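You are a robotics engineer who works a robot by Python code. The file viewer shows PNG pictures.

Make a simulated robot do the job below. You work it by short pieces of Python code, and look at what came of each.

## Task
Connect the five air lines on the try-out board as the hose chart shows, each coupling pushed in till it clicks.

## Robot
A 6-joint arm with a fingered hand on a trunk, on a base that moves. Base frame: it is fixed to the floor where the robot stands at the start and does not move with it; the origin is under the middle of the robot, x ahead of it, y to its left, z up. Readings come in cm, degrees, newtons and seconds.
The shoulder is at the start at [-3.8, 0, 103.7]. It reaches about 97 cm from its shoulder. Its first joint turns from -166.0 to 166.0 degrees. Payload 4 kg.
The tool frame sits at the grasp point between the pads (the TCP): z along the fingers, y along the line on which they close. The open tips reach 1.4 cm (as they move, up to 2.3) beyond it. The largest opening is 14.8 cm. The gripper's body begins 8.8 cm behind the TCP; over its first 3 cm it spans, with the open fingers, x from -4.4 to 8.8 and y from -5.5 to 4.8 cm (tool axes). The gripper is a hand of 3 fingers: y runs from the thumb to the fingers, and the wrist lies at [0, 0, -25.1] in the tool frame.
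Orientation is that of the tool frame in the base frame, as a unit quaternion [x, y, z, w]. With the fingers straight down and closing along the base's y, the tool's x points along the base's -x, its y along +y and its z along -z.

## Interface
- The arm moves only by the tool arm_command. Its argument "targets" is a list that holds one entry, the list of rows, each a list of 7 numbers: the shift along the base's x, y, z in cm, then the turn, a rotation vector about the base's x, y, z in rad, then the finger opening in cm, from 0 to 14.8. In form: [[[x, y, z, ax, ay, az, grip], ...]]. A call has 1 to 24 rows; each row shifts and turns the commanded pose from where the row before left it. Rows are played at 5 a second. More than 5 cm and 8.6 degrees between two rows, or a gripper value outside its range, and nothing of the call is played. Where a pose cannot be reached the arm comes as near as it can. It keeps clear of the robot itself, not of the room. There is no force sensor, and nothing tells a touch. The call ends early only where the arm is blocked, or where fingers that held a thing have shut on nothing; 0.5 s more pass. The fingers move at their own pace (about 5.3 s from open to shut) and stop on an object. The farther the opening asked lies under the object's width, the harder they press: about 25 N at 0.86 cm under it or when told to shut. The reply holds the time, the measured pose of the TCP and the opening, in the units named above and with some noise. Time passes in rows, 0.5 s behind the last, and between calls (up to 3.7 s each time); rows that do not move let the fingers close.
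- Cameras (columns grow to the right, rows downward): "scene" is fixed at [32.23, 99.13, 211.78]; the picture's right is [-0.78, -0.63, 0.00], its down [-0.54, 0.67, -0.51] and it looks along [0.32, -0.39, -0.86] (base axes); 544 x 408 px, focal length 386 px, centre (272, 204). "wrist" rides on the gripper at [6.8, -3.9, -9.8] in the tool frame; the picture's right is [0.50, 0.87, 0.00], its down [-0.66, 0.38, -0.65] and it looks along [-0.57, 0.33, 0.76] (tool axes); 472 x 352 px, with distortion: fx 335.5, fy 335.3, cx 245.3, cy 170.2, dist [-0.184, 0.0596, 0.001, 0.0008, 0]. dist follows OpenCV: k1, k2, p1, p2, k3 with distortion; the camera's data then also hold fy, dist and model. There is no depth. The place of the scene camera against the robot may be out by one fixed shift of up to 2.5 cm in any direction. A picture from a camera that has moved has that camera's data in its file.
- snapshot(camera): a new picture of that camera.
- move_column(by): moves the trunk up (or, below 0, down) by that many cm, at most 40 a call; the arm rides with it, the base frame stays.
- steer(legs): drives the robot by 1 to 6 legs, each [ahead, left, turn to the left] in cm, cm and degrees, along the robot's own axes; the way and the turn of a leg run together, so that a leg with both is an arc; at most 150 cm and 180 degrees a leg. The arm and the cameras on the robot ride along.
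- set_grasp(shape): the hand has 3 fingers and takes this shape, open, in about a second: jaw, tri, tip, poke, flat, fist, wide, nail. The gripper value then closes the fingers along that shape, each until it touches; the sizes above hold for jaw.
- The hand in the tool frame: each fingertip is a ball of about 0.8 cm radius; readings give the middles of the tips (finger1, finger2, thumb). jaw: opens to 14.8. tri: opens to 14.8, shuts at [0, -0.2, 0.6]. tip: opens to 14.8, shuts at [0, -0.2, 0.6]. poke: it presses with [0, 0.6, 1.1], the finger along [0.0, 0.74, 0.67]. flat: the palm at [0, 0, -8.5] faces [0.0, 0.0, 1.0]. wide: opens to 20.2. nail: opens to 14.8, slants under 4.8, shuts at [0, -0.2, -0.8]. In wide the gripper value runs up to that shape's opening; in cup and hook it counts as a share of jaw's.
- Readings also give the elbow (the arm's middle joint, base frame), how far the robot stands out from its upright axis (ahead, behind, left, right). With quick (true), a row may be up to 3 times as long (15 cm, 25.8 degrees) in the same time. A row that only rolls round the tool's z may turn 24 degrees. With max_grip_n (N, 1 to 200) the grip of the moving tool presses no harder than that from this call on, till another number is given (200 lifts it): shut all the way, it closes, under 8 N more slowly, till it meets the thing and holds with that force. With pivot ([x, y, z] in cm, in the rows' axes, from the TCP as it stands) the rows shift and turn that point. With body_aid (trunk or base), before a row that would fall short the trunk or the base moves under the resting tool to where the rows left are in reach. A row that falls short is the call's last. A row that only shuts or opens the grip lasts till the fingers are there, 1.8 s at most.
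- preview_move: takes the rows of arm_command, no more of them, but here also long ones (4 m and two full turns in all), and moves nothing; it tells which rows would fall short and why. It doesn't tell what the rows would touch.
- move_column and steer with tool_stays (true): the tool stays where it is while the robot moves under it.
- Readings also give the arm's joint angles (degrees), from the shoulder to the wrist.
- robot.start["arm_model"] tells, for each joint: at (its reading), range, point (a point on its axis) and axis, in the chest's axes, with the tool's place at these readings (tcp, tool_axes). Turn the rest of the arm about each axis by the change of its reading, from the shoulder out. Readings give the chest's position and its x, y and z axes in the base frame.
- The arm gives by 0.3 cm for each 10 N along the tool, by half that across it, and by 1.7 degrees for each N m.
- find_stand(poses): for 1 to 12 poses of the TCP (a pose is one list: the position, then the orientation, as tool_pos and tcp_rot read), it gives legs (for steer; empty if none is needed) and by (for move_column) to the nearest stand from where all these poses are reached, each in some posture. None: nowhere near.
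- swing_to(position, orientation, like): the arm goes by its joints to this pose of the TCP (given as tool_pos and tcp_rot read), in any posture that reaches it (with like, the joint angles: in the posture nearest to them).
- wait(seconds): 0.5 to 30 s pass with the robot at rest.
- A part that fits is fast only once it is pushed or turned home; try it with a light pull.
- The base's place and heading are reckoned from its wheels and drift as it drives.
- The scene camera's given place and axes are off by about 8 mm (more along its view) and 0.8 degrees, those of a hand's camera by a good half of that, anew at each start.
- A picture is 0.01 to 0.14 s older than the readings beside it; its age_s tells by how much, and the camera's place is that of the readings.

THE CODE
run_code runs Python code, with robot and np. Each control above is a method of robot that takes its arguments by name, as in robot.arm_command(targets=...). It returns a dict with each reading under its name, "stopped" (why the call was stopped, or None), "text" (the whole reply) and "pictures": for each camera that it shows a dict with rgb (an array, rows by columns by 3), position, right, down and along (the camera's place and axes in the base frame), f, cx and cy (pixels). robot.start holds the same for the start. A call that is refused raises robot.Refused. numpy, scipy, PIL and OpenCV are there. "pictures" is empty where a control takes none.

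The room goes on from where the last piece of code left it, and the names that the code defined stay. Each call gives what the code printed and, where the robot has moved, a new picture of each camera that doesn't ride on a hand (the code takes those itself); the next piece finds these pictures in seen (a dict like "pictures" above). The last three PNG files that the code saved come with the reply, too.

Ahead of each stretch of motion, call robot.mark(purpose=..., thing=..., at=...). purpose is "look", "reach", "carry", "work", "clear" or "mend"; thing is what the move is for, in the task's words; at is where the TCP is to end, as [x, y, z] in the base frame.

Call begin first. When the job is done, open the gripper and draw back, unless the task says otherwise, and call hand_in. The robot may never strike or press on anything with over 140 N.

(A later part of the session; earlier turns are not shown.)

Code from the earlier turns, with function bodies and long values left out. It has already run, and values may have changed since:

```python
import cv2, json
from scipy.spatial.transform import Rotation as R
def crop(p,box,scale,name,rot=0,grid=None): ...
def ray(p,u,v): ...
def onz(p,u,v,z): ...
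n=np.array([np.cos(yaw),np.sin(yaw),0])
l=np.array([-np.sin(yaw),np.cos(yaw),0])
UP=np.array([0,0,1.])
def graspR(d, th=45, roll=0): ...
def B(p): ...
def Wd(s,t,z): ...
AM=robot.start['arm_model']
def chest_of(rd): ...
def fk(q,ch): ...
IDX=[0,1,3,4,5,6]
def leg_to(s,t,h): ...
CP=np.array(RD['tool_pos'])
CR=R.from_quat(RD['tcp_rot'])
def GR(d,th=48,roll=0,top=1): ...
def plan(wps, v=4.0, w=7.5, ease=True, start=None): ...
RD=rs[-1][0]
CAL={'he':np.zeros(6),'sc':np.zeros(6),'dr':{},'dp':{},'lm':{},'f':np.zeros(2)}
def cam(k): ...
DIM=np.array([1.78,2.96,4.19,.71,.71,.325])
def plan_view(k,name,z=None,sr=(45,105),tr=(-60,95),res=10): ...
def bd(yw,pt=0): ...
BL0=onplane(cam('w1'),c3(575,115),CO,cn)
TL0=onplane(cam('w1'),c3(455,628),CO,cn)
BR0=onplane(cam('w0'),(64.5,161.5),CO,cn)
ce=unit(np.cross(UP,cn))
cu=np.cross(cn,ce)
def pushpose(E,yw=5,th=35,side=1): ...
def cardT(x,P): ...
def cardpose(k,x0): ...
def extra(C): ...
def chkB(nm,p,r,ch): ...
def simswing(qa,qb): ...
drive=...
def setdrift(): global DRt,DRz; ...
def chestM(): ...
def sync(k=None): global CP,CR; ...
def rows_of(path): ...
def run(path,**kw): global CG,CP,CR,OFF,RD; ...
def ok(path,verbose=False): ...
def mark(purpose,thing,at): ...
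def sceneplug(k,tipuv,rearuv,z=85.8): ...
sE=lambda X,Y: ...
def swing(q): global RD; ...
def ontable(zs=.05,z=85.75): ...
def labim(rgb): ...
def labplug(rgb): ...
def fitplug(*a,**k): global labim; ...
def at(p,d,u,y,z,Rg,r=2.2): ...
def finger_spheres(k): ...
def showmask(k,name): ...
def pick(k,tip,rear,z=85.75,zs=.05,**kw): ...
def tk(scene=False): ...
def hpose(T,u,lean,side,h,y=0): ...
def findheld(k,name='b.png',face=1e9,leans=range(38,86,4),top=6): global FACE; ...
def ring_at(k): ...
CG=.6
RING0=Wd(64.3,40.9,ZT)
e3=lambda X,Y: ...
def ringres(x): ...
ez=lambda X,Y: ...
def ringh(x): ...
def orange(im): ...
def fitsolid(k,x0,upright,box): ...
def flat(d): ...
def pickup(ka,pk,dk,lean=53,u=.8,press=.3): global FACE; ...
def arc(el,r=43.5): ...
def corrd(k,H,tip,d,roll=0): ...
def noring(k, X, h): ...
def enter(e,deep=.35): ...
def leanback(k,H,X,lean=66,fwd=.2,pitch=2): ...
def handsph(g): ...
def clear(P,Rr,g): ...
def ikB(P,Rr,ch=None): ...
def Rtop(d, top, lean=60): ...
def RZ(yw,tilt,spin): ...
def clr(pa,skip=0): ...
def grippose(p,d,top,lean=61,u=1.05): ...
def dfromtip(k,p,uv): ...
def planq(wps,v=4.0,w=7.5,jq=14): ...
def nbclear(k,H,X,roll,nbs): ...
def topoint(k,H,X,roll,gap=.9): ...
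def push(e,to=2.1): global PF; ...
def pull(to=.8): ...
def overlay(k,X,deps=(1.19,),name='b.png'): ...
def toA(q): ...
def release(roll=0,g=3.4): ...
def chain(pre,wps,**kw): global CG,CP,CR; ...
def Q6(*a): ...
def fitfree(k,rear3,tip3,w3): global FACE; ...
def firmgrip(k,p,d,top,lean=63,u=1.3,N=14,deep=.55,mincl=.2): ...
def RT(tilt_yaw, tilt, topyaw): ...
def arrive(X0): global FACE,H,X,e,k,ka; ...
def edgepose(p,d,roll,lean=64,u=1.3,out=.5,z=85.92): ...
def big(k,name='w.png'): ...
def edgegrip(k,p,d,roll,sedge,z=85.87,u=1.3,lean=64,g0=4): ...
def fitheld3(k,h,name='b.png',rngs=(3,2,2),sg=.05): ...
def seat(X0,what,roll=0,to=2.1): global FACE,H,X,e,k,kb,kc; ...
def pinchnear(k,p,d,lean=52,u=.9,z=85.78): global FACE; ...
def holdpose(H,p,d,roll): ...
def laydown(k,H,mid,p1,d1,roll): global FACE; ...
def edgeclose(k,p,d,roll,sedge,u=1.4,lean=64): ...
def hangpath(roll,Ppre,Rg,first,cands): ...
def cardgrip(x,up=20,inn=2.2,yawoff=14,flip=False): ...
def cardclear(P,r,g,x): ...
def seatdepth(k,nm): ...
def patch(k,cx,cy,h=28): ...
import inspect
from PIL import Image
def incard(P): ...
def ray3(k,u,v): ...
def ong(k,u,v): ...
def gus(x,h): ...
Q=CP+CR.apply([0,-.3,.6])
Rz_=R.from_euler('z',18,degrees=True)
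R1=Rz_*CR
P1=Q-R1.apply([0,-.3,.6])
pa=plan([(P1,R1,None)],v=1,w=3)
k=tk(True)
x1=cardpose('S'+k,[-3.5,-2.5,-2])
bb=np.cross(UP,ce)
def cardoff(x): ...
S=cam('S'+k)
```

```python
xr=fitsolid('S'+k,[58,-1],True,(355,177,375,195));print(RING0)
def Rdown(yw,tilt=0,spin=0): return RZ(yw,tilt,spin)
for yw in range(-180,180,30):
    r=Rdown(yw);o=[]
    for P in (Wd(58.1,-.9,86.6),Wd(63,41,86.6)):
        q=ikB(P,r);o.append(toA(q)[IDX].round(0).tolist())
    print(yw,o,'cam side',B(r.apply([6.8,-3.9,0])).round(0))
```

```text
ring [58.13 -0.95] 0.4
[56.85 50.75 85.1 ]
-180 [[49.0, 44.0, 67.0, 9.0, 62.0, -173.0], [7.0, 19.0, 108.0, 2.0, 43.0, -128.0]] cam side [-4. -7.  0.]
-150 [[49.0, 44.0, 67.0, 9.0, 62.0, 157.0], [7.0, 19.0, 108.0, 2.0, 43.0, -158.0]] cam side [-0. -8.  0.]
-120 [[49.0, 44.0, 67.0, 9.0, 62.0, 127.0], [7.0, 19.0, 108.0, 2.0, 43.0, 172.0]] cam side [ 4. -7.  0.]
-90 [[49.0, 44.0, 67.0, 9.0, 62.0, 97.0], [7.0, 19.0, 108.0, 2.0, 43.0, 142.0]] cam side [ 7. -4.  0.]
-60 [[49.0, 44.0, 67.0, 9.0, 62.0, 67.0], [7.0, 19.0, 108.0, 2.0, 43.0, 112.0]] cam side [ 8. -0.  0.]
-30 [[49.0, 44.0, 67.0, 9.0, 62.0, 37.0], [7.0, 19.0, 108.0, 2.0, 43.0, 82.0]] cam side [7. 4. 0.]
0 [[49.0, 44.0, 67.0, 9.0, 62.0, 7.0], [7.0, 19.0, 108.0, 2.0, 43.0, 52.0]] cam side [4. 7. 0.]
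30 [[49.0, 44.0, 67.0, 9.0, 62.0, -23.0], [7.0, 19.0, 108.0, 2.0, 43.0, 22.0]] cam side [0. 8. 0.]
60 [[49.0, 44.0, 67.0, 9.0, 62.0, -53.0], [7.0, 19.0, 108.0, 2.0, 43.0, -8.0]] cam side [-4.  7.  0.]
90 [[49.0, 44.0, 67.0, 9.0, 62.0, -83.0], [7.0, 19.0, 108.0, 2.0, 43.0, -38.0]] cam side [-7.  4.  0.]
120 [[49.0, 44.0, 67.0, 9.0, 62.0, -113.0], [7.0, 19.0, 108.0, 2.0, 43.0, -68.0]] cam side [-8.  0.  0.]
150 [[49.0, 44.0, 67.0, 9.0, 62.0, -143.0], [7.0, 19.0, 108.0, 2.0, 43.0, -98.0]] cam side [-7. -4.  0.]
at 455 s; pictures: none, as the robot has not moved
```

```python
Rc=R.from_euler('z',x1[2],degrees=True);e_=Rc.apply(ce);u_=Rc.apply(cu)
Q=CP+CR.apply([0,-.3,.6]);R1=R.from_euler('z',-5,degrees=True)*CR;P1=Q-R1.apply([0,-.3,.6])
nb_=np.cross(e_,u_);nb_*=np.sign(nb_@n)
pre=[(CP,CR,3.0),(P1-.8*e_+.3*u_+.3*nb_,R1,4.5),(P1-2.6*e_+1*u_+.3*nb_,R1,4.5),(P1-4.6*e_+1.8*u_+.2*nb_,R1,4.5)]
Rr_=Rdown(-30)
pa=chain(pre,[(Wd(70,36.5,104.5),RZ(-50,58,-5),4.6,'A'),(Wd(62,22,101),RZ(-40,35,0),4.6,'A'),(Wd(58.1,1.5,94),RZ(-31,6,0),4.6,'A'),(Wd(58.1,-.95,89.8),Rr_,4.6,'A')])
print(len(pa),ok(pa));clr(pa);print([cardclear(*x,x1) for x in pa])
```

```text
[[-12.0, 20.0, 111.0, -103.0, 66.0, 22.0], [-10.0, 5.0, 118.0, -84.0, 49.0, 177.0], [25.0, -1.0, 120.0, -15.0, 18.0, 89.0], [50.0, 32.0, 76.0, 11.0, 59.0, 37.0], [50.0, 42.0, 65.0, 9.0, 66.0, 37.0]]
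q min [ -12.   -1.   65. -115.   18.   22.] max [ 50.  42. 120.  11.  66. 177.] maxstep 14.0
would fall short: row 15, 16 (row 15: joint 6 at its end (1 is at the shoulder); short by 0.4 cm and 3.0 degrees; another posture of the arm reaches the last pose; with body_aid the robot looks for a place from which the rows are in reach)
2 tcp [ 76.  34. 103.] q [  -9.   21.  111. -105.   64.   24.] wr [ 62.  54. 109.] el [ 38.  49. 134.]  
5 tcp [ 76.  36. 104.] q [ -12.   20.  111. -103.   66.   31.] wr [ 61.  56. 110.] el [ 37.  50. 134.]  
8 tcp [ 76.  36. 104.] q [ -12.   19.  111. -102.   66.   54.] wr [ 61.  56. 110.] el [ 37.  50. 134.]  
11 tcp [ 75.  36. 105.] q [ -12.   19.  111. -102.   66.   76.] wr [ 61.  56. 110.] el [ 37.  50. 135.]  
14 tcp [ 75.  36. 105.] q [ -12.   18.  112. -102.   65.   97.] wr [ 61.  55. 111.] el [ 36.  49. 135.]  
17 tcp [ 75.  36. 105.] q [ -12.   17.  112. -101.   65.  119.] wr [ 60.  55. 111.] el [ 36.  49. 135.]  
20 tcp [ 74.  36. 105.] q [ -12.   16.  113. -100.   64.  140.] wr [ 60.  55. 112.] el [ 35.  49. 136.]  
23 tcp [ 73.  36. 106.] q [-11.  13. 114. -98.  61. 161.] wr [ 59.  55. 113.] el [ 34.  49. 136.]  
25 tcp [ 72.  36. 106.] q [-11.  11. 115. -95.  58. 172.] wr [ 58.  54. 115.] el [ 32.  48. 137.] LIMIT [6] 
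26 tcp [ 72.  36. 105.] q [-11.   9. 116. -92.  55. 176.] wr [ 58.  54. 116.] el [ 31.  48. 138.] LIMIT [6] 
27 tcp [ 70.  36. 105.] q [-10.   6. 117. -87.  51. 177.] wr [ 57.  53. 117.] el [ 30.  48. 139.] LIMIT [6] 
28 tcp [ 69.  36. 103.] q [ -8.   4. 118. -79.  45. 173.] wr [ 56.  51. 118.] el [ 29.  47. 139.] LIMIT [6] 
29 tcp [ 67.  34. 102.] q [ -3.   3. 119. -69.  40. 161.] wr [ 56.  49. 119.] el [ 28.  47. 139.]  
32 tcp [ 64.  29. 100.] q [ 13.   0. 120. -36.  24. 120.] wr [ 54.  38. 121.] el [ 26.  46. 140.]  
35 tcp [ 61.  19. 101.] q [ 30.   0. 119. -10.  20.  80.] wr [ 51.  29. 122.] el [ 26.  44. 140.]  
38 tcp [58.  8. 99.] q [43. 15. 99.  5. 40. 50.] wr [ 53.  14. 122.] el [ 31.  37. 137.]  
41 tcp [58. -0. 91.] q [50. 39. 69. 10. 64. 37.] wr [ 57.   0. 116.] el [ 37.  26. 127.]  
42 tcp [58. -1. 90.] q [50. 42. 65.  9. 66. 37.] wr [ 58.  -1. 115.] el [ 38.  25. 125.]  
43 False
clearance (3.3, 'bench', 42)
[0.5, 1.2, 1.2, 1.7, 1.8, 1.8, 1.9, 1.6, 1.4, 1.3, 1.2, 1.3, 1.5, 1.8, 1.8, 1.9, 2.0, 2.1, 2.3, 2.3, 2.1, 2.1, 2.1, 2.3, 2.7, 3.2, 3.9, 4.7, 5.1, 5.4, 5.9, 6.0, 6.3, 7.6, 9.8, 12.3, 14.2, 15.7, 16.5, 17.0, 16.2, 14.8, 14.0]
at 455 s; pictures: scene
```

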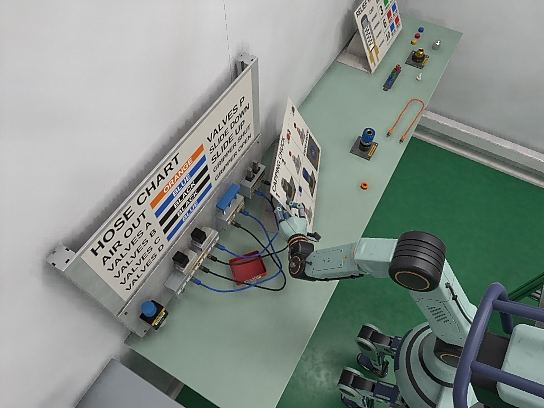

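```python
pa=chain(pre,[(Q6(-11,7,118,-82,52,22),4.6),(Q6(22,4,116,-24,32,28),4.6),(Wd(58.1,1.5,94),RZ(-31,6,0),4.6,'A'),(Wd(58.1,-.95,89.8),Rr_,4.6,'A')])
print(len(pa),ok(pa));clr(pa);print([cardclear(*x,x1) for x in pa])
for x in pa: print(B(x[0]).round(1),B(x[0]+x[1].apply([6.8,-3.9,-9.8])).round(1))
```

```text
[[-12.0, 20.0, 111.0, -103.0, 66.0, 22.0], [-11.0, 7.0, 118.0, -82.0, 52.0, 22.0], [22.0, 4.0, 116.0, -24.0, 32.0, 28.0], [50.0, 32.0, 76.0, 11.0, 59.0, 37.0], [50.0, 42.0, 65.0, 9.0, 66.0, 37.0]]
q min [ -12.    4.   65. -115.   32.   22.] max [ 50.  42. 118.  11.  66.  37.] maxstep 11.0
31 True
clearance (3.3, 'bench', 30)
[0.5, 1.2, 1.2, 1.7, 2.4, 2.6, 3.7, 4.8, 5.2, 5.3, 5.1, 5.0, 5.2, 5.9, 5.6, 5.6, 6.2, 7.1, 8.2, 9.5, 10.7, 11.8, 13.0, 14.1, 14.8, 15.5, 16.2, 16.8, 16.2, 14.8, 14.0]
[ 76.5  31.3 102.6] [ 64.6  34.8 100.8]
[ 76.6  32.2 102.8] [ 65.1  36.7 100.9]
[ 76.3  34.  103.4] [ 64.8  38.5 101.5]
[ 75.9  36.  104.1] [ 64.4  40.5 102.2]
[ 74.9  35.9 104.1] [ 63.4  40.7 102.5]
[ 73.1  35.9 104.1] [ 61.6  41.1 103.1]
[ 70.8  36.1 103.9] [ 59.6  41.7 103.5]
[ 69.1  36.6 103.1] [ 58.1  42.6 103.4]
[ 68.   36.9 101.7] [ 57.4  43.5 102.7]
[ 67.1  36.7 100.4] [ 56.9  43.9 102.1]
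[66.3 36.  99.5] [ 56.7  43.8 101.7]
[65.5 35.  98.7] [ 56.6  43.4 101.5]
[64.9 33.8 98.1] [ 56.7  42.7 101.3]
[64.2 32.3 97.7] [ 56.8  41.8 101.3]
[63.6 30.7 97.5] [ 57.1  40.7 101.5]
[62.9 29.  97.3] [ 57.4  39.4 101.7]
[62.2 27.3 97.3] [ 57.6  38.  102. ]
[61.5 25.5 97.3] [ 57.9  36.4 102.4]
[60.6 23.8 97.4] [ 58.1  34.8 102.8]
[59.7 22.2 97.4] [ 58.2  33.2 103.3]
[59.  20.5 97.5] [ 58.5  31.4 103.8]
[58.4 18.7 97.5] [ 59.1  29.2 104.3]
[58.  16.7 97.5] [ 59.6  26.8 104.8]
[57.6 14.6 97.5] [ 60.3  24.1 105.2]
[57.3 12.4 97.4] [ 60.9  21.2 105.6]
[57.2 10.1 97.2] [ 61.5  17.9 106. ]
[57.1  7.5 96.8] [ 62.1  14.3 106.2]
[57.3  4.6 96.1] [ 62.8  10.1 105.9]
[58.1  1.5 94. ] [ 64.1   5.8 104.2]
[58.2 -0.2 91.4] [ 64.7   3.8 101.3]
[58.1 -1.  89.8] [64.9  2.9 99.6]
at 455 s; pictures: scene
```

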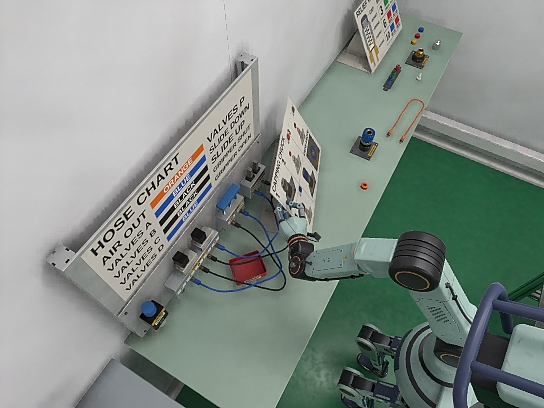

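```python
mark('clear','instruction card (put back)',pa[3][0]);run(pa[:7])
k1=tk()
mark('reach','orange ring (to put back)',Wd(58.1,-.95,86.6));run(pa[7:])
k=tk(True);big(k);x1=cardpose('S'+k,x1);cardoff(x1);plan_view('S'+k,'b.png',sr=(55,105),tr=(-30,70),res=14);big(k1,'a.png')
```

```text
t 458.0 cmd [ 70.82  36.13 103.89] off [ 0.04 -0.04  0.1 ] rot 0.15 w 4.54 tips [[2.72, 1.43, 0.57], [-2.66, 1.51, 0.63], [0.03, -3.14, 0.71]] q [-11.  10. 116. -89.  56.  22.]
t 463.1 cmd [58.1  -0.97 89.81] off [ 0.13 -0.05 -0.07] rot 0.33 w 4.54 tips [[2.72, 1.43, 0.57], [-2.66, 1.51, 0.63], [0.03, -3.14, 0.71]] q [50. 42. 64.  9. 67. 37.]
card shift s,t,yaw [-2.23 -2.85  6.91] cost 10.6 {'FL': [65.1, 28.0], 'FR': [80.9, -10.9], 'RR': [98.6, -3.7], 'TL': [79.0, 33.8]}
{'FL': 6.31, 'FC': 4.27, 'FR': 3.05, 'base c': 3.55, 'face c': 3.68, 'RL': 5.59, 'RR': 0.86, 'TL': 5.69}
at 463 s; pictures: scene, w.png, b.png, a.png
```

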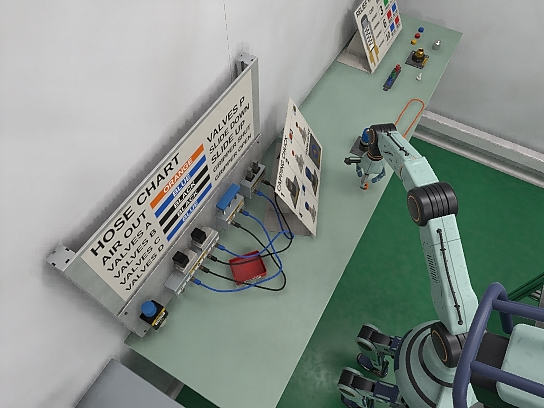

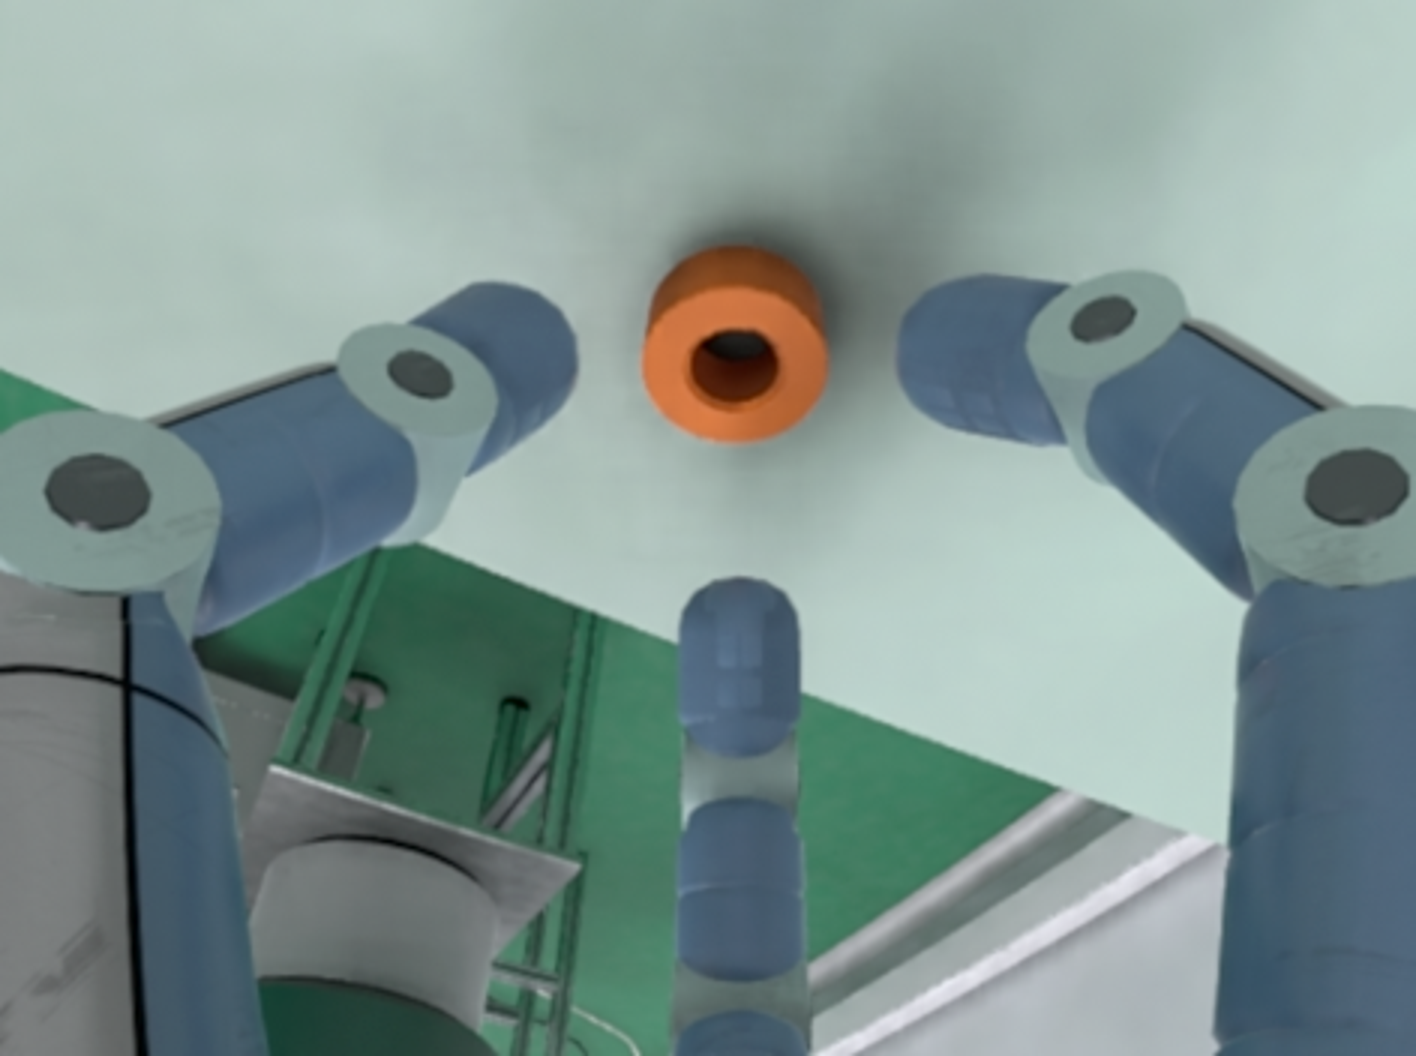

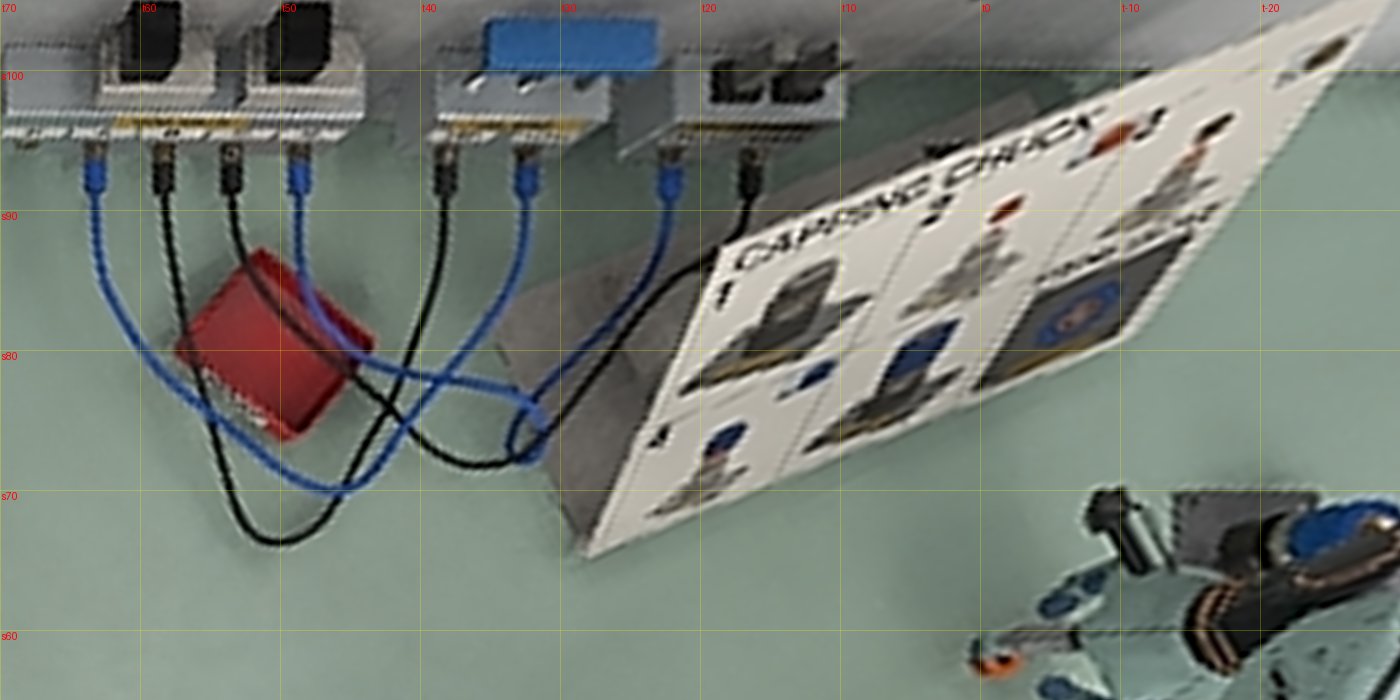

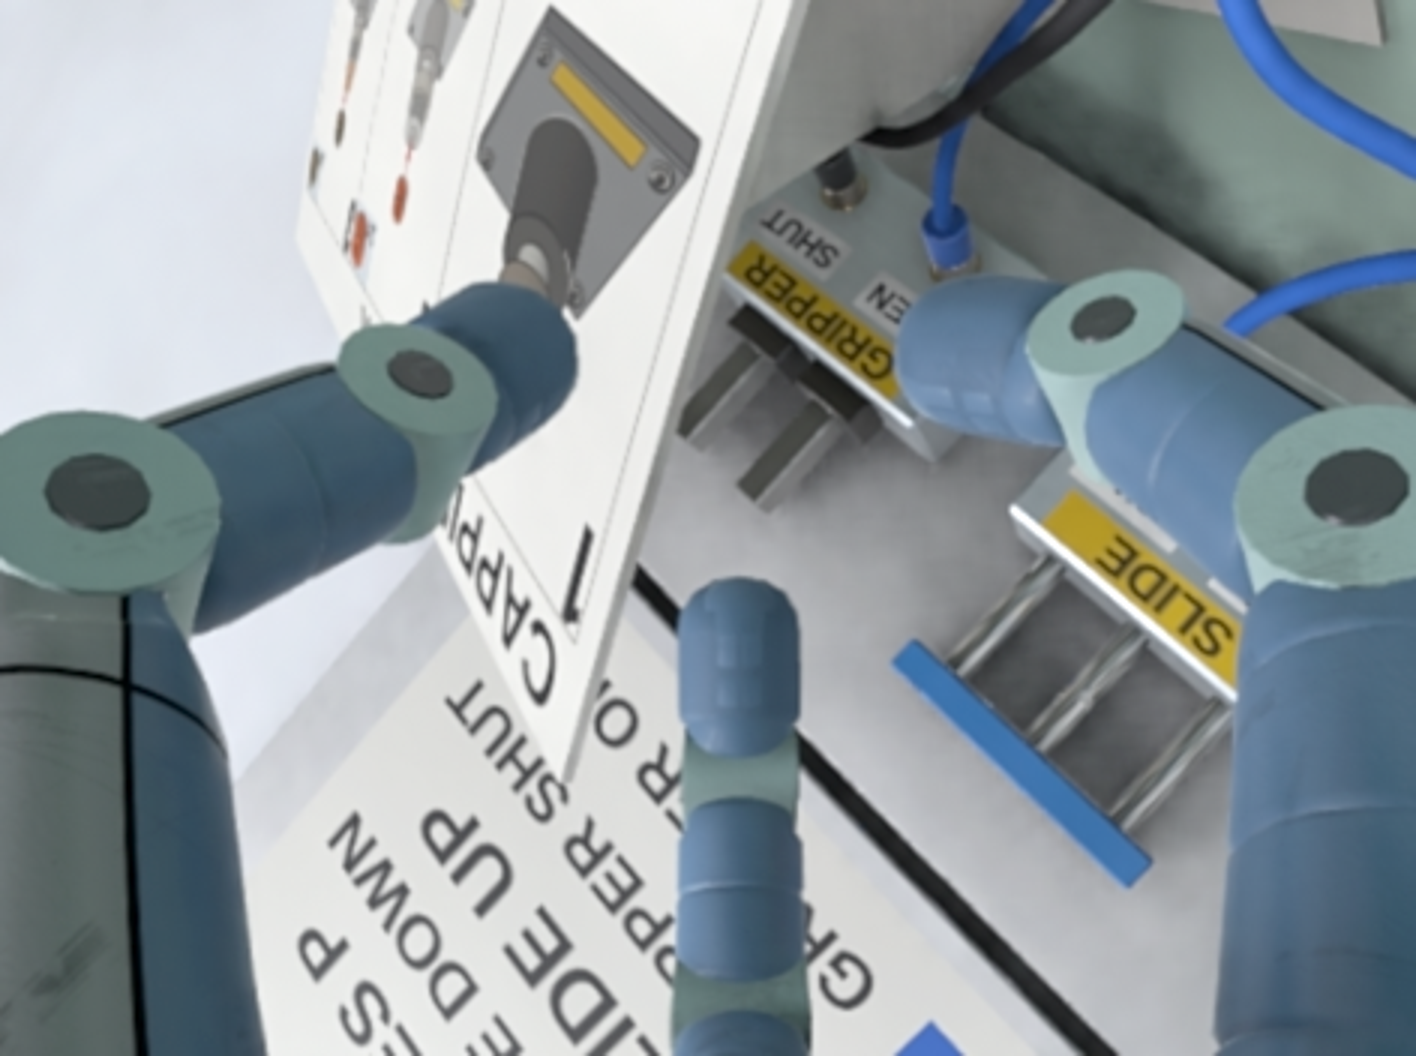

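```python
CARDLOG=[(RD['clock'],x1.copy())]
xr=fitsolid(k,[58,-1],True,(200,70,290,160));c=cam(k)
Pg=Wd(xr[0],xr[1],86.7)-(c['P']-CP)*[1,1,0];print(B(Pg))
pa=plan([(Pg,CR,4.0)],v=1.3);assert ok(pa);run(pa+[(Pg,CR,2.0)]*3,max_grip_n=6)
k=tk();big(k)
```

```text
ring [57.87 -1.09] 0.33
[57.73 -1.08 86.7 ]
q min [50. 42. 64.  9. 62. 36.] max [50. 44. 68.  9. 67. 37.] maxstep 1.0
t 465.9 cmd [57.73 -1.08 86.7 ] off [0.09 0.08 0.  ] rot 0.18 w 2.6 tips [[1.7, 1.03, 0.54], [-1.59, 0.95, 0.63], [0.01, -1.96, 0.54]] q [50. 44. 67.  9. 63. 36.]
at 466 s; pictures: scene, w.png
```

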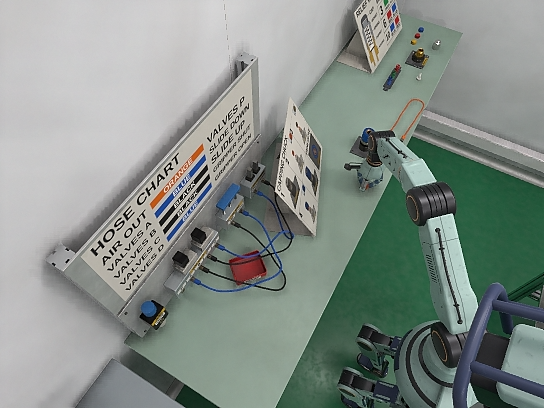

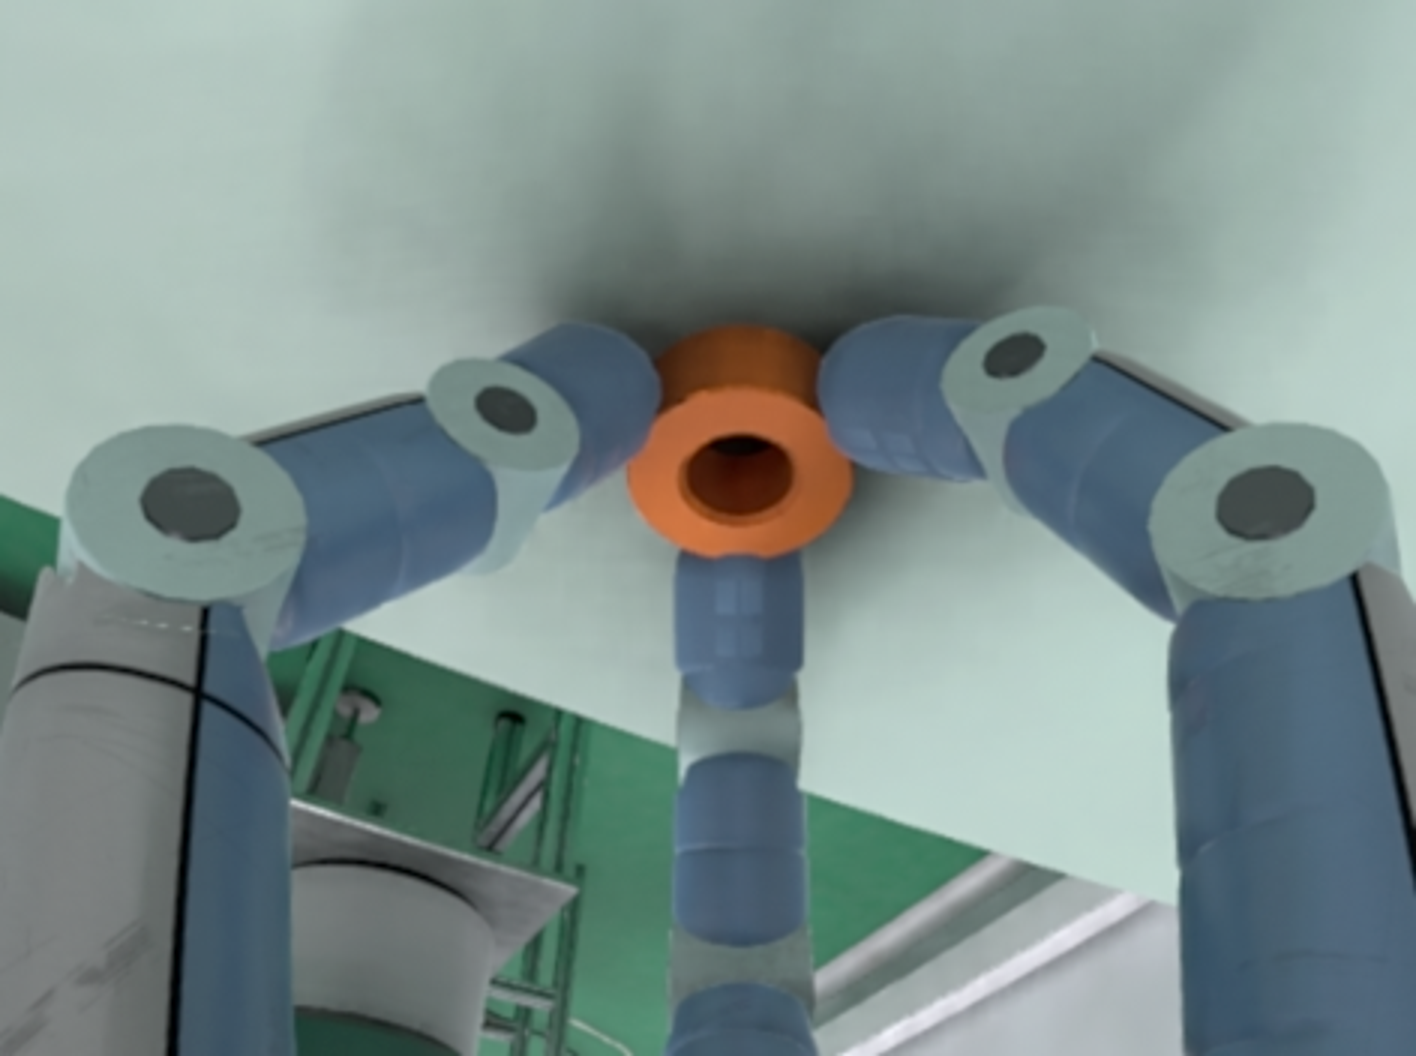

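```python
R1=Rdown(20);P1=Wd(63.8,40.9,86.72)
pa=plan([(CP+2.5*UP+1*l,CR,None),(Wd(57.5,12,91.5),Rdown(-12),None),(Wd(58,28,91.5),Rdown(10),None),(Wd(62.8,39.5,89.3),R1,None),(P1,R1,None)],v=3.5)
pa=pa[:-1]+[(P1+.5*UP,R1,CG),(P1,R1,CG)]
assert ok(pa);print([cardclear(*x,x1) for x in pa]);assert min(cardclear(*x,x1) for x in pa)>2.5
mark('carry','orange ring (to put back)',P1);run(pa)
mark('clear','orange ring (put back)',P1+5*UP)
run([(P1,R1,4.6),(P1+.6*UP,R1,4.6),(P1+2.2*UP,R1,4.6),(P1+5*UP-.8*n,R1,4.6)])
k=tk(True);big(k);x1=cardpose('S'+k,x1);cardoff(x1);CARDLOG.append((RD['clock'],x1.copy()))
```

```text
q min [ 7. 13. 67.  2. 44. 22.] max [ 50.  44. 110.   9.  64.  37.] maxstep 7.0
[12.7, 13.0, 12.5, 11.9, 11.1, 10.2, 8.9, 7.5, 6.2, 5.4, 5.7, 7.2, 7.3, 7.4, 7.5, 7.5]
t 469.6 cmd [63.8  40.9  86.72] off [-0.03  0.15 -0.02] rot 0.13 w 2.48 tips [[1.7, 1.03, 0.54], [-1.59, 0.95, 0.63], [0.03, -1.93, 0.53]] q [  7.  20. 106.   2.  43.  32.]
t 471.7 cmd [63.   40.9  91.72] off [-0.03 -0.09  0.  ] rot 0.25 w 4.6 tips [[2.72, 1.49, 0.62], [-2.69, 1.54, 0.6], [0.03, -3.07, 0.56]] q [  7.  14. 106.   2.  50.  32.]
card shift s,t,yaw [-2.23 -2.85  6.91] cost 8.4 {'FL': [65.1, 28.0], 'FR': [80.9, -10.9], 'RR': [98.6, -3.7], 'TL': [79.0, 33.8]}
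{'FL': 6.31, 'FC': 4.27, 'FR': 3.05, 'base c': 3.55, 'face c': 3.68, 'RL': 5.59, 'RR': 0.86, 'TL': 5.69}
at 472 s; pictures: scene, w.png
```

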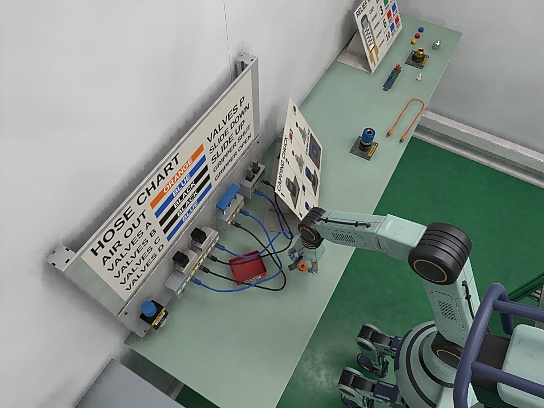

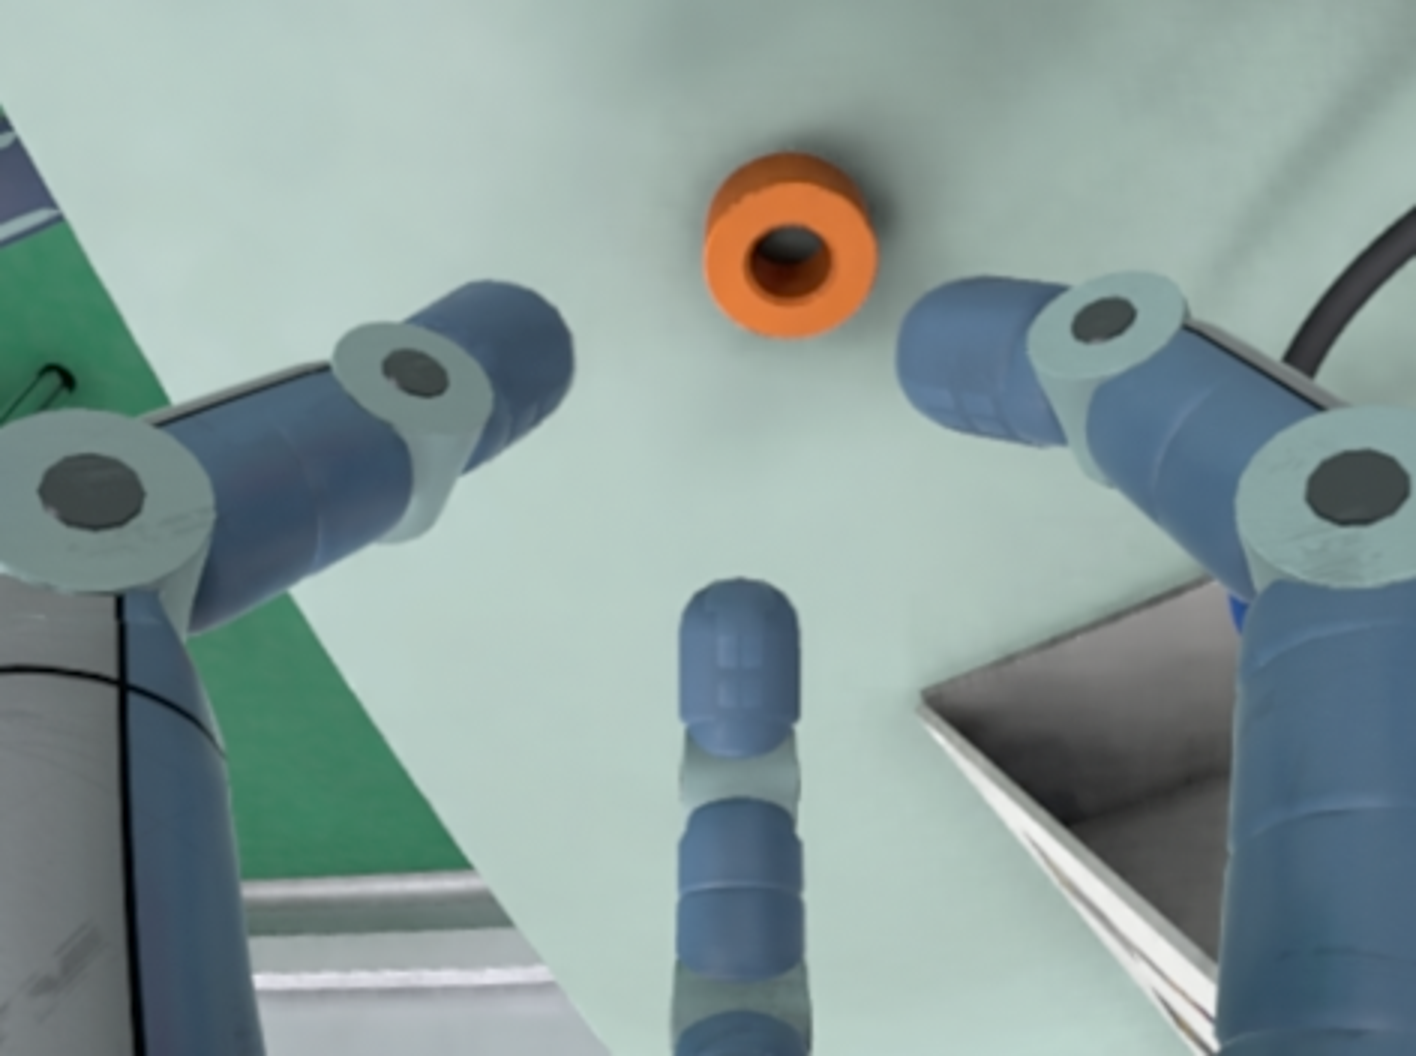

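```python
print('leg',B(onz(cam(k),60/3,378/3,0)))
kp='w%d'%(int(k[1:])-2)
for uv in [(275,765),(582,865),(590,612),(370,550),(400,1000)]:
    o,r=ray(cam(kp),uv[0]/3,uv[1]/3);print(uv,[B(o+r*(s-o@n)/(r@n)).round(0).tolist() for s in(-12,-22,-33)])
S=cam('S'+k)
for z in (0,30,50,60,70,100): print(z,B(onz(S,543,285,z)).round(0),B(onz(S,543,305,z)).round(0))
crop(S,(380,92,432,148),22,'a.png',grid=5)
```

```text
leg [-32.19   0.61   0.  ]
(275, 765) [[-12.0, 3.0, 54.0], [-22.0, 3.0, 48.0], [-33.0, 3.0, 41.0]]
(582, 865) [[-12.0, -25.0, 54.0], [-22.0, -29.0, 48.0], [-33.0, -33.0, 42.0]]
(590, 612) [[-12.0, -22.0, 24.0], [-22.0, -26.0, 15.0], [-33.0, -29.0, 4.0]]
(370, 550) [[-12.0, 2.0, 27.0], [-22.0, 1.0, 18.0], [-33.0, 1.0, 8.0]]
(400, 1000) [[-12.0, -12.0, 70.0], [-22.0, -14.0, 66.0], [-33.0, -16.0, 62.0]]
0 [-50. -51.   0.] [-52. -39.   0.]
30 [-36. -31.  30.] [-38. -20.  30.]
50 [-27. -17.  50.] [-28.  -8.  50.]
60 [-22. -10.  60.] [-23.  -2.  60.]
70 [-17.  -3.  70.] [-19.   5.  70.]
100 [ -3.  17. 100.] [ -4.  23. 100.]
at 472 s; pictures: a.png
```

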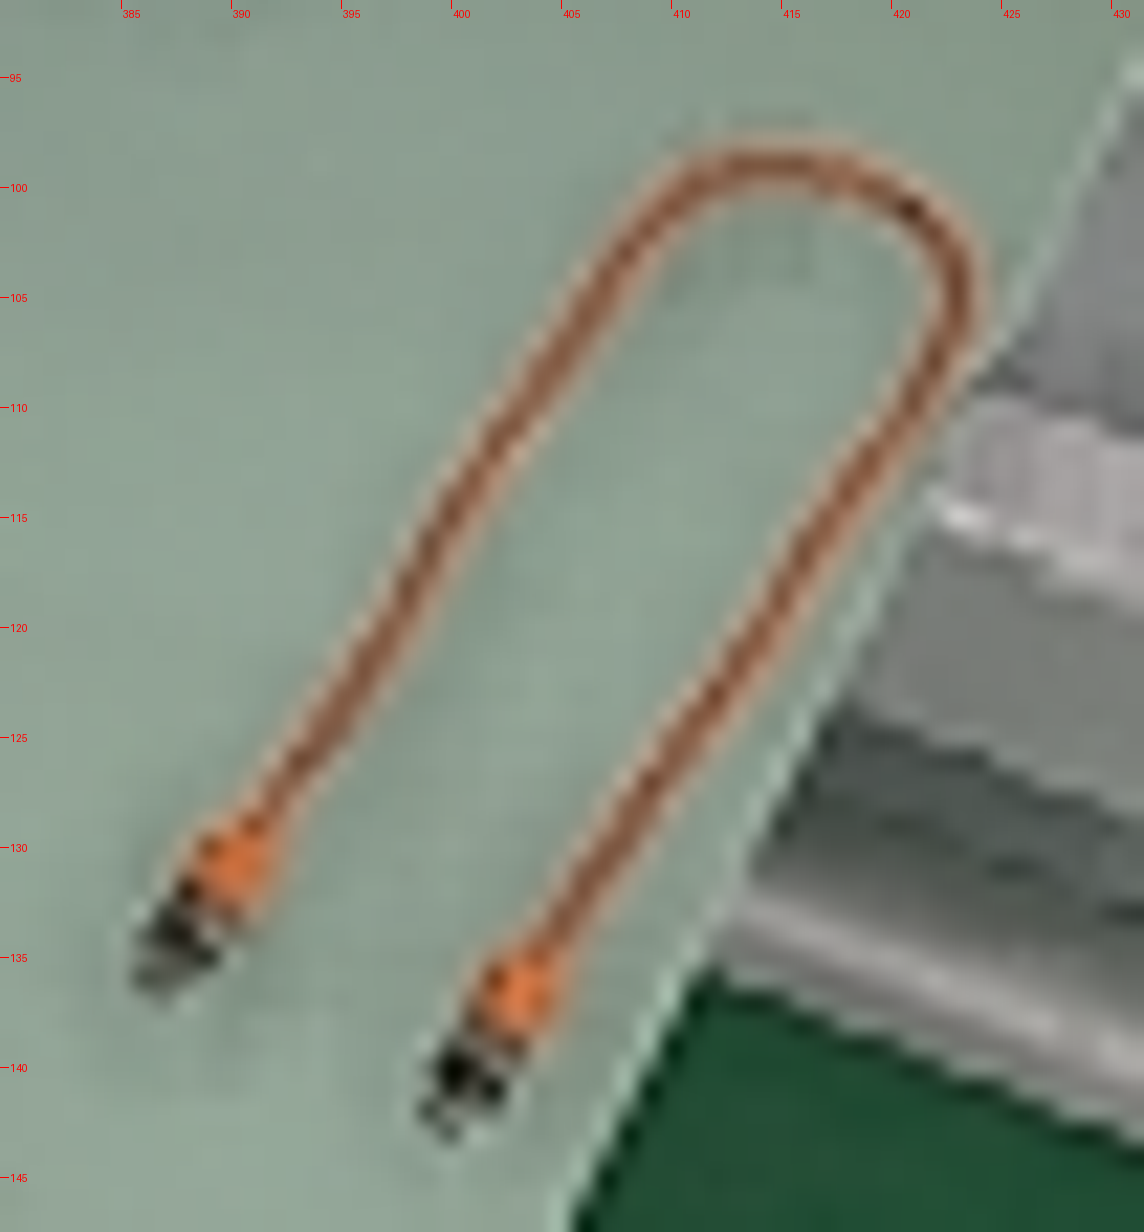

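```python
pO,dO=sceneplug('S'+k,(398.9,142.3),(403.6,134.4))
print('edge',B(onz(S,410.5,135,85.1)),B(onz(S,405,146,85.1)))
print(RD['chest position'],RD['trunk travel left (down, up)'],chest_of(robot.start)[0])
def chat(t,s=19):
    c=chestM();x,y,h=RD['robot x, y, heading'];b=B(np.array([x,y,0]));return c[0]+(t-b[1])*l+(s-b[0])*n,c[1]
pe=Wd(50.6,-33.5,85.8)
for t in(-30,-38,-46,-54):
    ch=chat(t);o=[]
    for P,r in [edgepose(pO,dO,-20),edgepose(pe,bd(95),-28),(Wd(48,-32,115),GR(bd(92,20),70,-15)),(Wd(44,-30,139),GR(bd(90,34),70,0))]:
        o.append(ikB(P,r,ch)[IDX].round(0).tolist())
    print(t,o)
print(DIM)
```

```text
rear [ 53.3  -33.86  85.8 ] yaw 87.02062137597837 len 5.210853266895309
edge [ 50.63 -35.71  85.1 ] [ 50.68 -28.66  85.1 ]
[4.67, 47.75, 104.3] [-18.8, 12.9] [ -6.8   -0.11 104.26]
-30 [[38.0, 34.0, 121.0, -118.0, -78.0, 50.0], [39.0, 35.0, 123.0, -122.0, -80.0, 38.0], [44.0, 11.0, 120.0, -118.0, -121.0, 77.0], [47.0, -7.0, 110.0, -83.0, -141.0, 136.0]]
-38 [[28.0, 31.0, 130.0, -108.0, -73.0, 47.0], [29.0, 32.0, 131.0, -112.0, -75.0, 35.0], [34.0, 4.0, 128.0, -111.0, -113.0, 79.0], [36.0, -16.0, 117.0, -82.0, -130.0, 136.0]]
-46 [[16.0, 29.0, 135.0, -96.0, -69.0, 44.0], [17.0, 30.0, 137.0, -100.0, -71.0, 33.0], [21.0, -1.0, 135.0, -102.0, -104.0, 81.0], [21.0, -22.0, 122.0, -79.0, -115.0, 134.0]]
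-54 [[3.0, 28.0, 138.0, -82.0, -66.0, 42.0], [3.0, 29.0, 139.0, -86.0, -68.0, 31.0], [7.0, -4.0, 138.0, -92.0, -93.0, 82.0], [1.0, -24.0, 124.0, -77.0, -96.0, 131.0]]
[1.78 2.96 4.19 0.71 0.71 0.33]
at 472 s; pictures: none, as the robot has not moved
```

```python
TB=-50;SB=18
ch=chat(TB,SB)
Rpre=GR(bd(88),64,-24);Ppre=Wd(50.8,-33.5,96)
qg=ikB(Ppre,Rpre,ch);print(qg[IDX])
qa=np.array(RD['joint angles'])
for a in np.linspace(0,1,11):
    P,r,_=fk(qa+(qg-qa)*a,chestM());print(B(P).round(1),clear(P,r,4.6),cardclear(P,r,4.6,x1),B(P+r.apply([7.3,-4.2,-10.5])).round(0))
print(leg_to(SB,TB,RD['robot x, y, heading'][2]),RD['robot x, y, heading'],CAL['dr'])
```

```text
[ 11.44  10.3  140.19 -95.61 -69.1   54.26]
[62.9 40.8 91.8] (5.2, 'bench') 8.4 [ 64.  49. 102.]
[65.1 37.4 90.8] (3.8, 'bench') 4.8 [ 65.  47. 100.]
[67.5 35.5 90.7] (3.1, 'bench') 1.8 [65. 46. 99.]
[69.8 35.3 91. ] (3.0, 'bench') 0.4 [64. 45. 98.]
[71.4 36.9 91.3] (3.1, 'bench') 1.1 [64. 46. 97.]
[72.  40.1 91.7] (3.3, 'bench') 4.0 [62. 48. 97.]
[71.2 44.4 92. ] (3.5, 'bench') 8.1 [60. 50. 97.]
[68.7 49.5 92.3] (3.7, 'bench') 12.8 [56. 52. 97.]
[64.5 54.6 92.9] (4.3, 'bench') 17.5 [52. 54. 98.]
[58.7 59.2 94.1] (5.4, 'bench') 20.3 [47. 55. 99.]
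[51.8 62.7 96. ] (7.5, 'bench') 21.6 [ 41.  55. 101.]
[-0.7946649486678705, -96.18415250669521, 0.0] [11.25, 48.64, 9.2] {0: array([ 0.28,  0.08, -0.27]), 2: array([ 0.14, -0.04, -0.1 ]), 3: array([ 0.14, -0.04, -0.1 ])}
at 472 s; pictures: none, as the robot has not moved
```

```python
Ppre=Wd(50.3,-34,99);qg=ikB(Ppre,Rpre,ch);print(qg[IDX])
q1=Q6(6,-8,124,-20,36,36)
pa=planq([(q1,6.2)]);print(len(pa),ok(pa));print([B(x[0]).round(0).tolist() for x in pa])
for a in np.linspace(0,1,11):
    P,r,_=fk(q1+(qg-q1)*a,chestM());print(B(P).round(1),clear(P,r,6.2),cardclear(P,r,6.2,x1),B(P+r.apply([7.3,-4.2,-10.5])).round(0))
```

```text
[ 12.78   4.87 140.24 -98.68 -70.48  59.86]
[[7.0, 14.0, 106.0, 2.0, 50.0, 32.0], [6.0, -8.0, 124.0, -20.0, 36.0, 36.0]]
q min [  6.  -8. 106. -20.  36.  32.] max [  7.  14. 124.   2.  50.  36.] maxstep 6.0
5 True
[[62.0, 40.0, 93.0], [61.0, 39.0, 95.0], [60.0, 38.0, 97.0], [59.0, 37.0, 99.0], [58.0, 37.0, 100.0]]
[ 58.2  36.8 100.4] (12.4, 'bench') 12.4 [ 55.  48. 108.]
[ 61.4  36.  100.2] (11.9, 'bench') 9.6 [ 56.  47. 107.]
[ 64.2  36.4 100.2] (11.5, 'bench') 6.9 [ 57.  47. 106.]
[ 66.4  38.  100.1] (11.1, 'bench') 5.4 [ 58.  47. 105.]
[67.7 40.7 99.8] (10.7, 'bench') 6.3 [ 57.  48. 104.]
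[68.  44.2 99.3] (10.1, 'bench') 8.6 [ 56.  50. 103.]
[67.  48.2 98.7] (9.4, 'bench') 11.9 [ 54.  51. 102.]
[64.7 52.4 98.2] (8.8, 'bench') 16.2 [ 52.  53. 102.]
[61.2 56.3 97.9] (8.6, 'bench') 20.8 [ 49.  54. 102.]
[56.6 59.7 98.1] (8.9, 'bench') 22.9 [ 45.  55. 103.]
[51.3 62.2 99. ] (10.1, 'bench') 23.0 [ 41.  55. 104.]
at 472 s; pictures: scene
```

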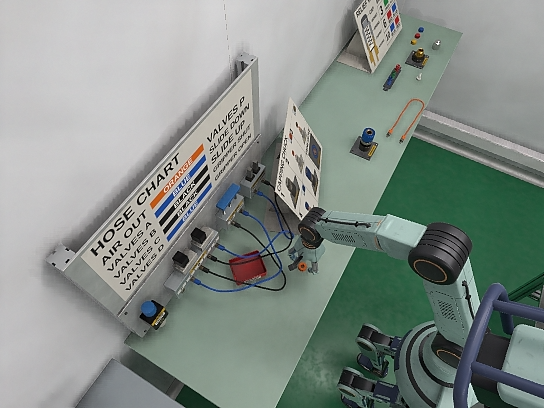

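```python
q1=Q6(5,-13,127,-25,36,36)
pa=planq([(q1,6.2)]);assert ok(pa)
mark('reach','orange hose',pO);run(pa);swing(qg)
print(B(CP));assert B(CP)[0]<53 and CP[2]>97
h0=RD['robot x, y, heading'][2];drive(SB,TB,h0);setdrift();sync()
k=tk(True);big(k);print(B(CP),CG)
```

```text
[[7.0, 14.0, 106.0, 2.0, 50.0, 32.0], [5.0, -13.0, 127.0, -25.0, 36.0, 36.0]]
q min [  5. -13. 106. -25.  36.  32.] max [  7.  14. 127.   2.  50.  36.] maxstep 6.0
t 473.5 cmd [ 56.67  36.58 102.46] off [-0.08  0.05  0.06] rot 0.19 w 6.18 tips [[3.4, 1.89, 0.61], [-3.44, 1.98, 0.66], [-0.01, -3.9, 0.6]] q [  5. -13. 127. -25.  36.  36.]
{'clock': 476.5, 'tool_pos': [40.38, 69.58, 99.06], 'tcp_rot': [0.269, 0.792, 0.529, -0.142], 'width': 6.18, 'fingertips': [[3.4, 1.89, 0.61], [-3.44, 1.98, 0.66], [-0.01, -3.9, 0.6]], 'joint angles': [12.7, 4.8, 0.0, 140.2, -98.8, -70.5, 60.2], 'robot x, y, heading': [11.26, 48.64, 9.2], 'stopped': None}
[51.24 62.18 99.05]
{'clock': 485.1, 'tool_pos': [55.23, -25.02, 99.01], 'tcp_rot': [0.271, 0.792, 0.528, -0.141], 'width': 6.18, 'fingertips': [[3.4, 1.89, 0.61], [-3.44, 1.98, 0.66], [-0.01, -3.9, 0.6]], 'joint angles': [12.8, 4.8, 0.0, 140.1, -98.8, -70.5, 60.2], 'robot x, y, heading': [26.01, -45.63, 9.1], 'stopped': None}
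[ 50.49 -33.64  99.05] 6.2
at 485 s; pictures: scene, w.png
```

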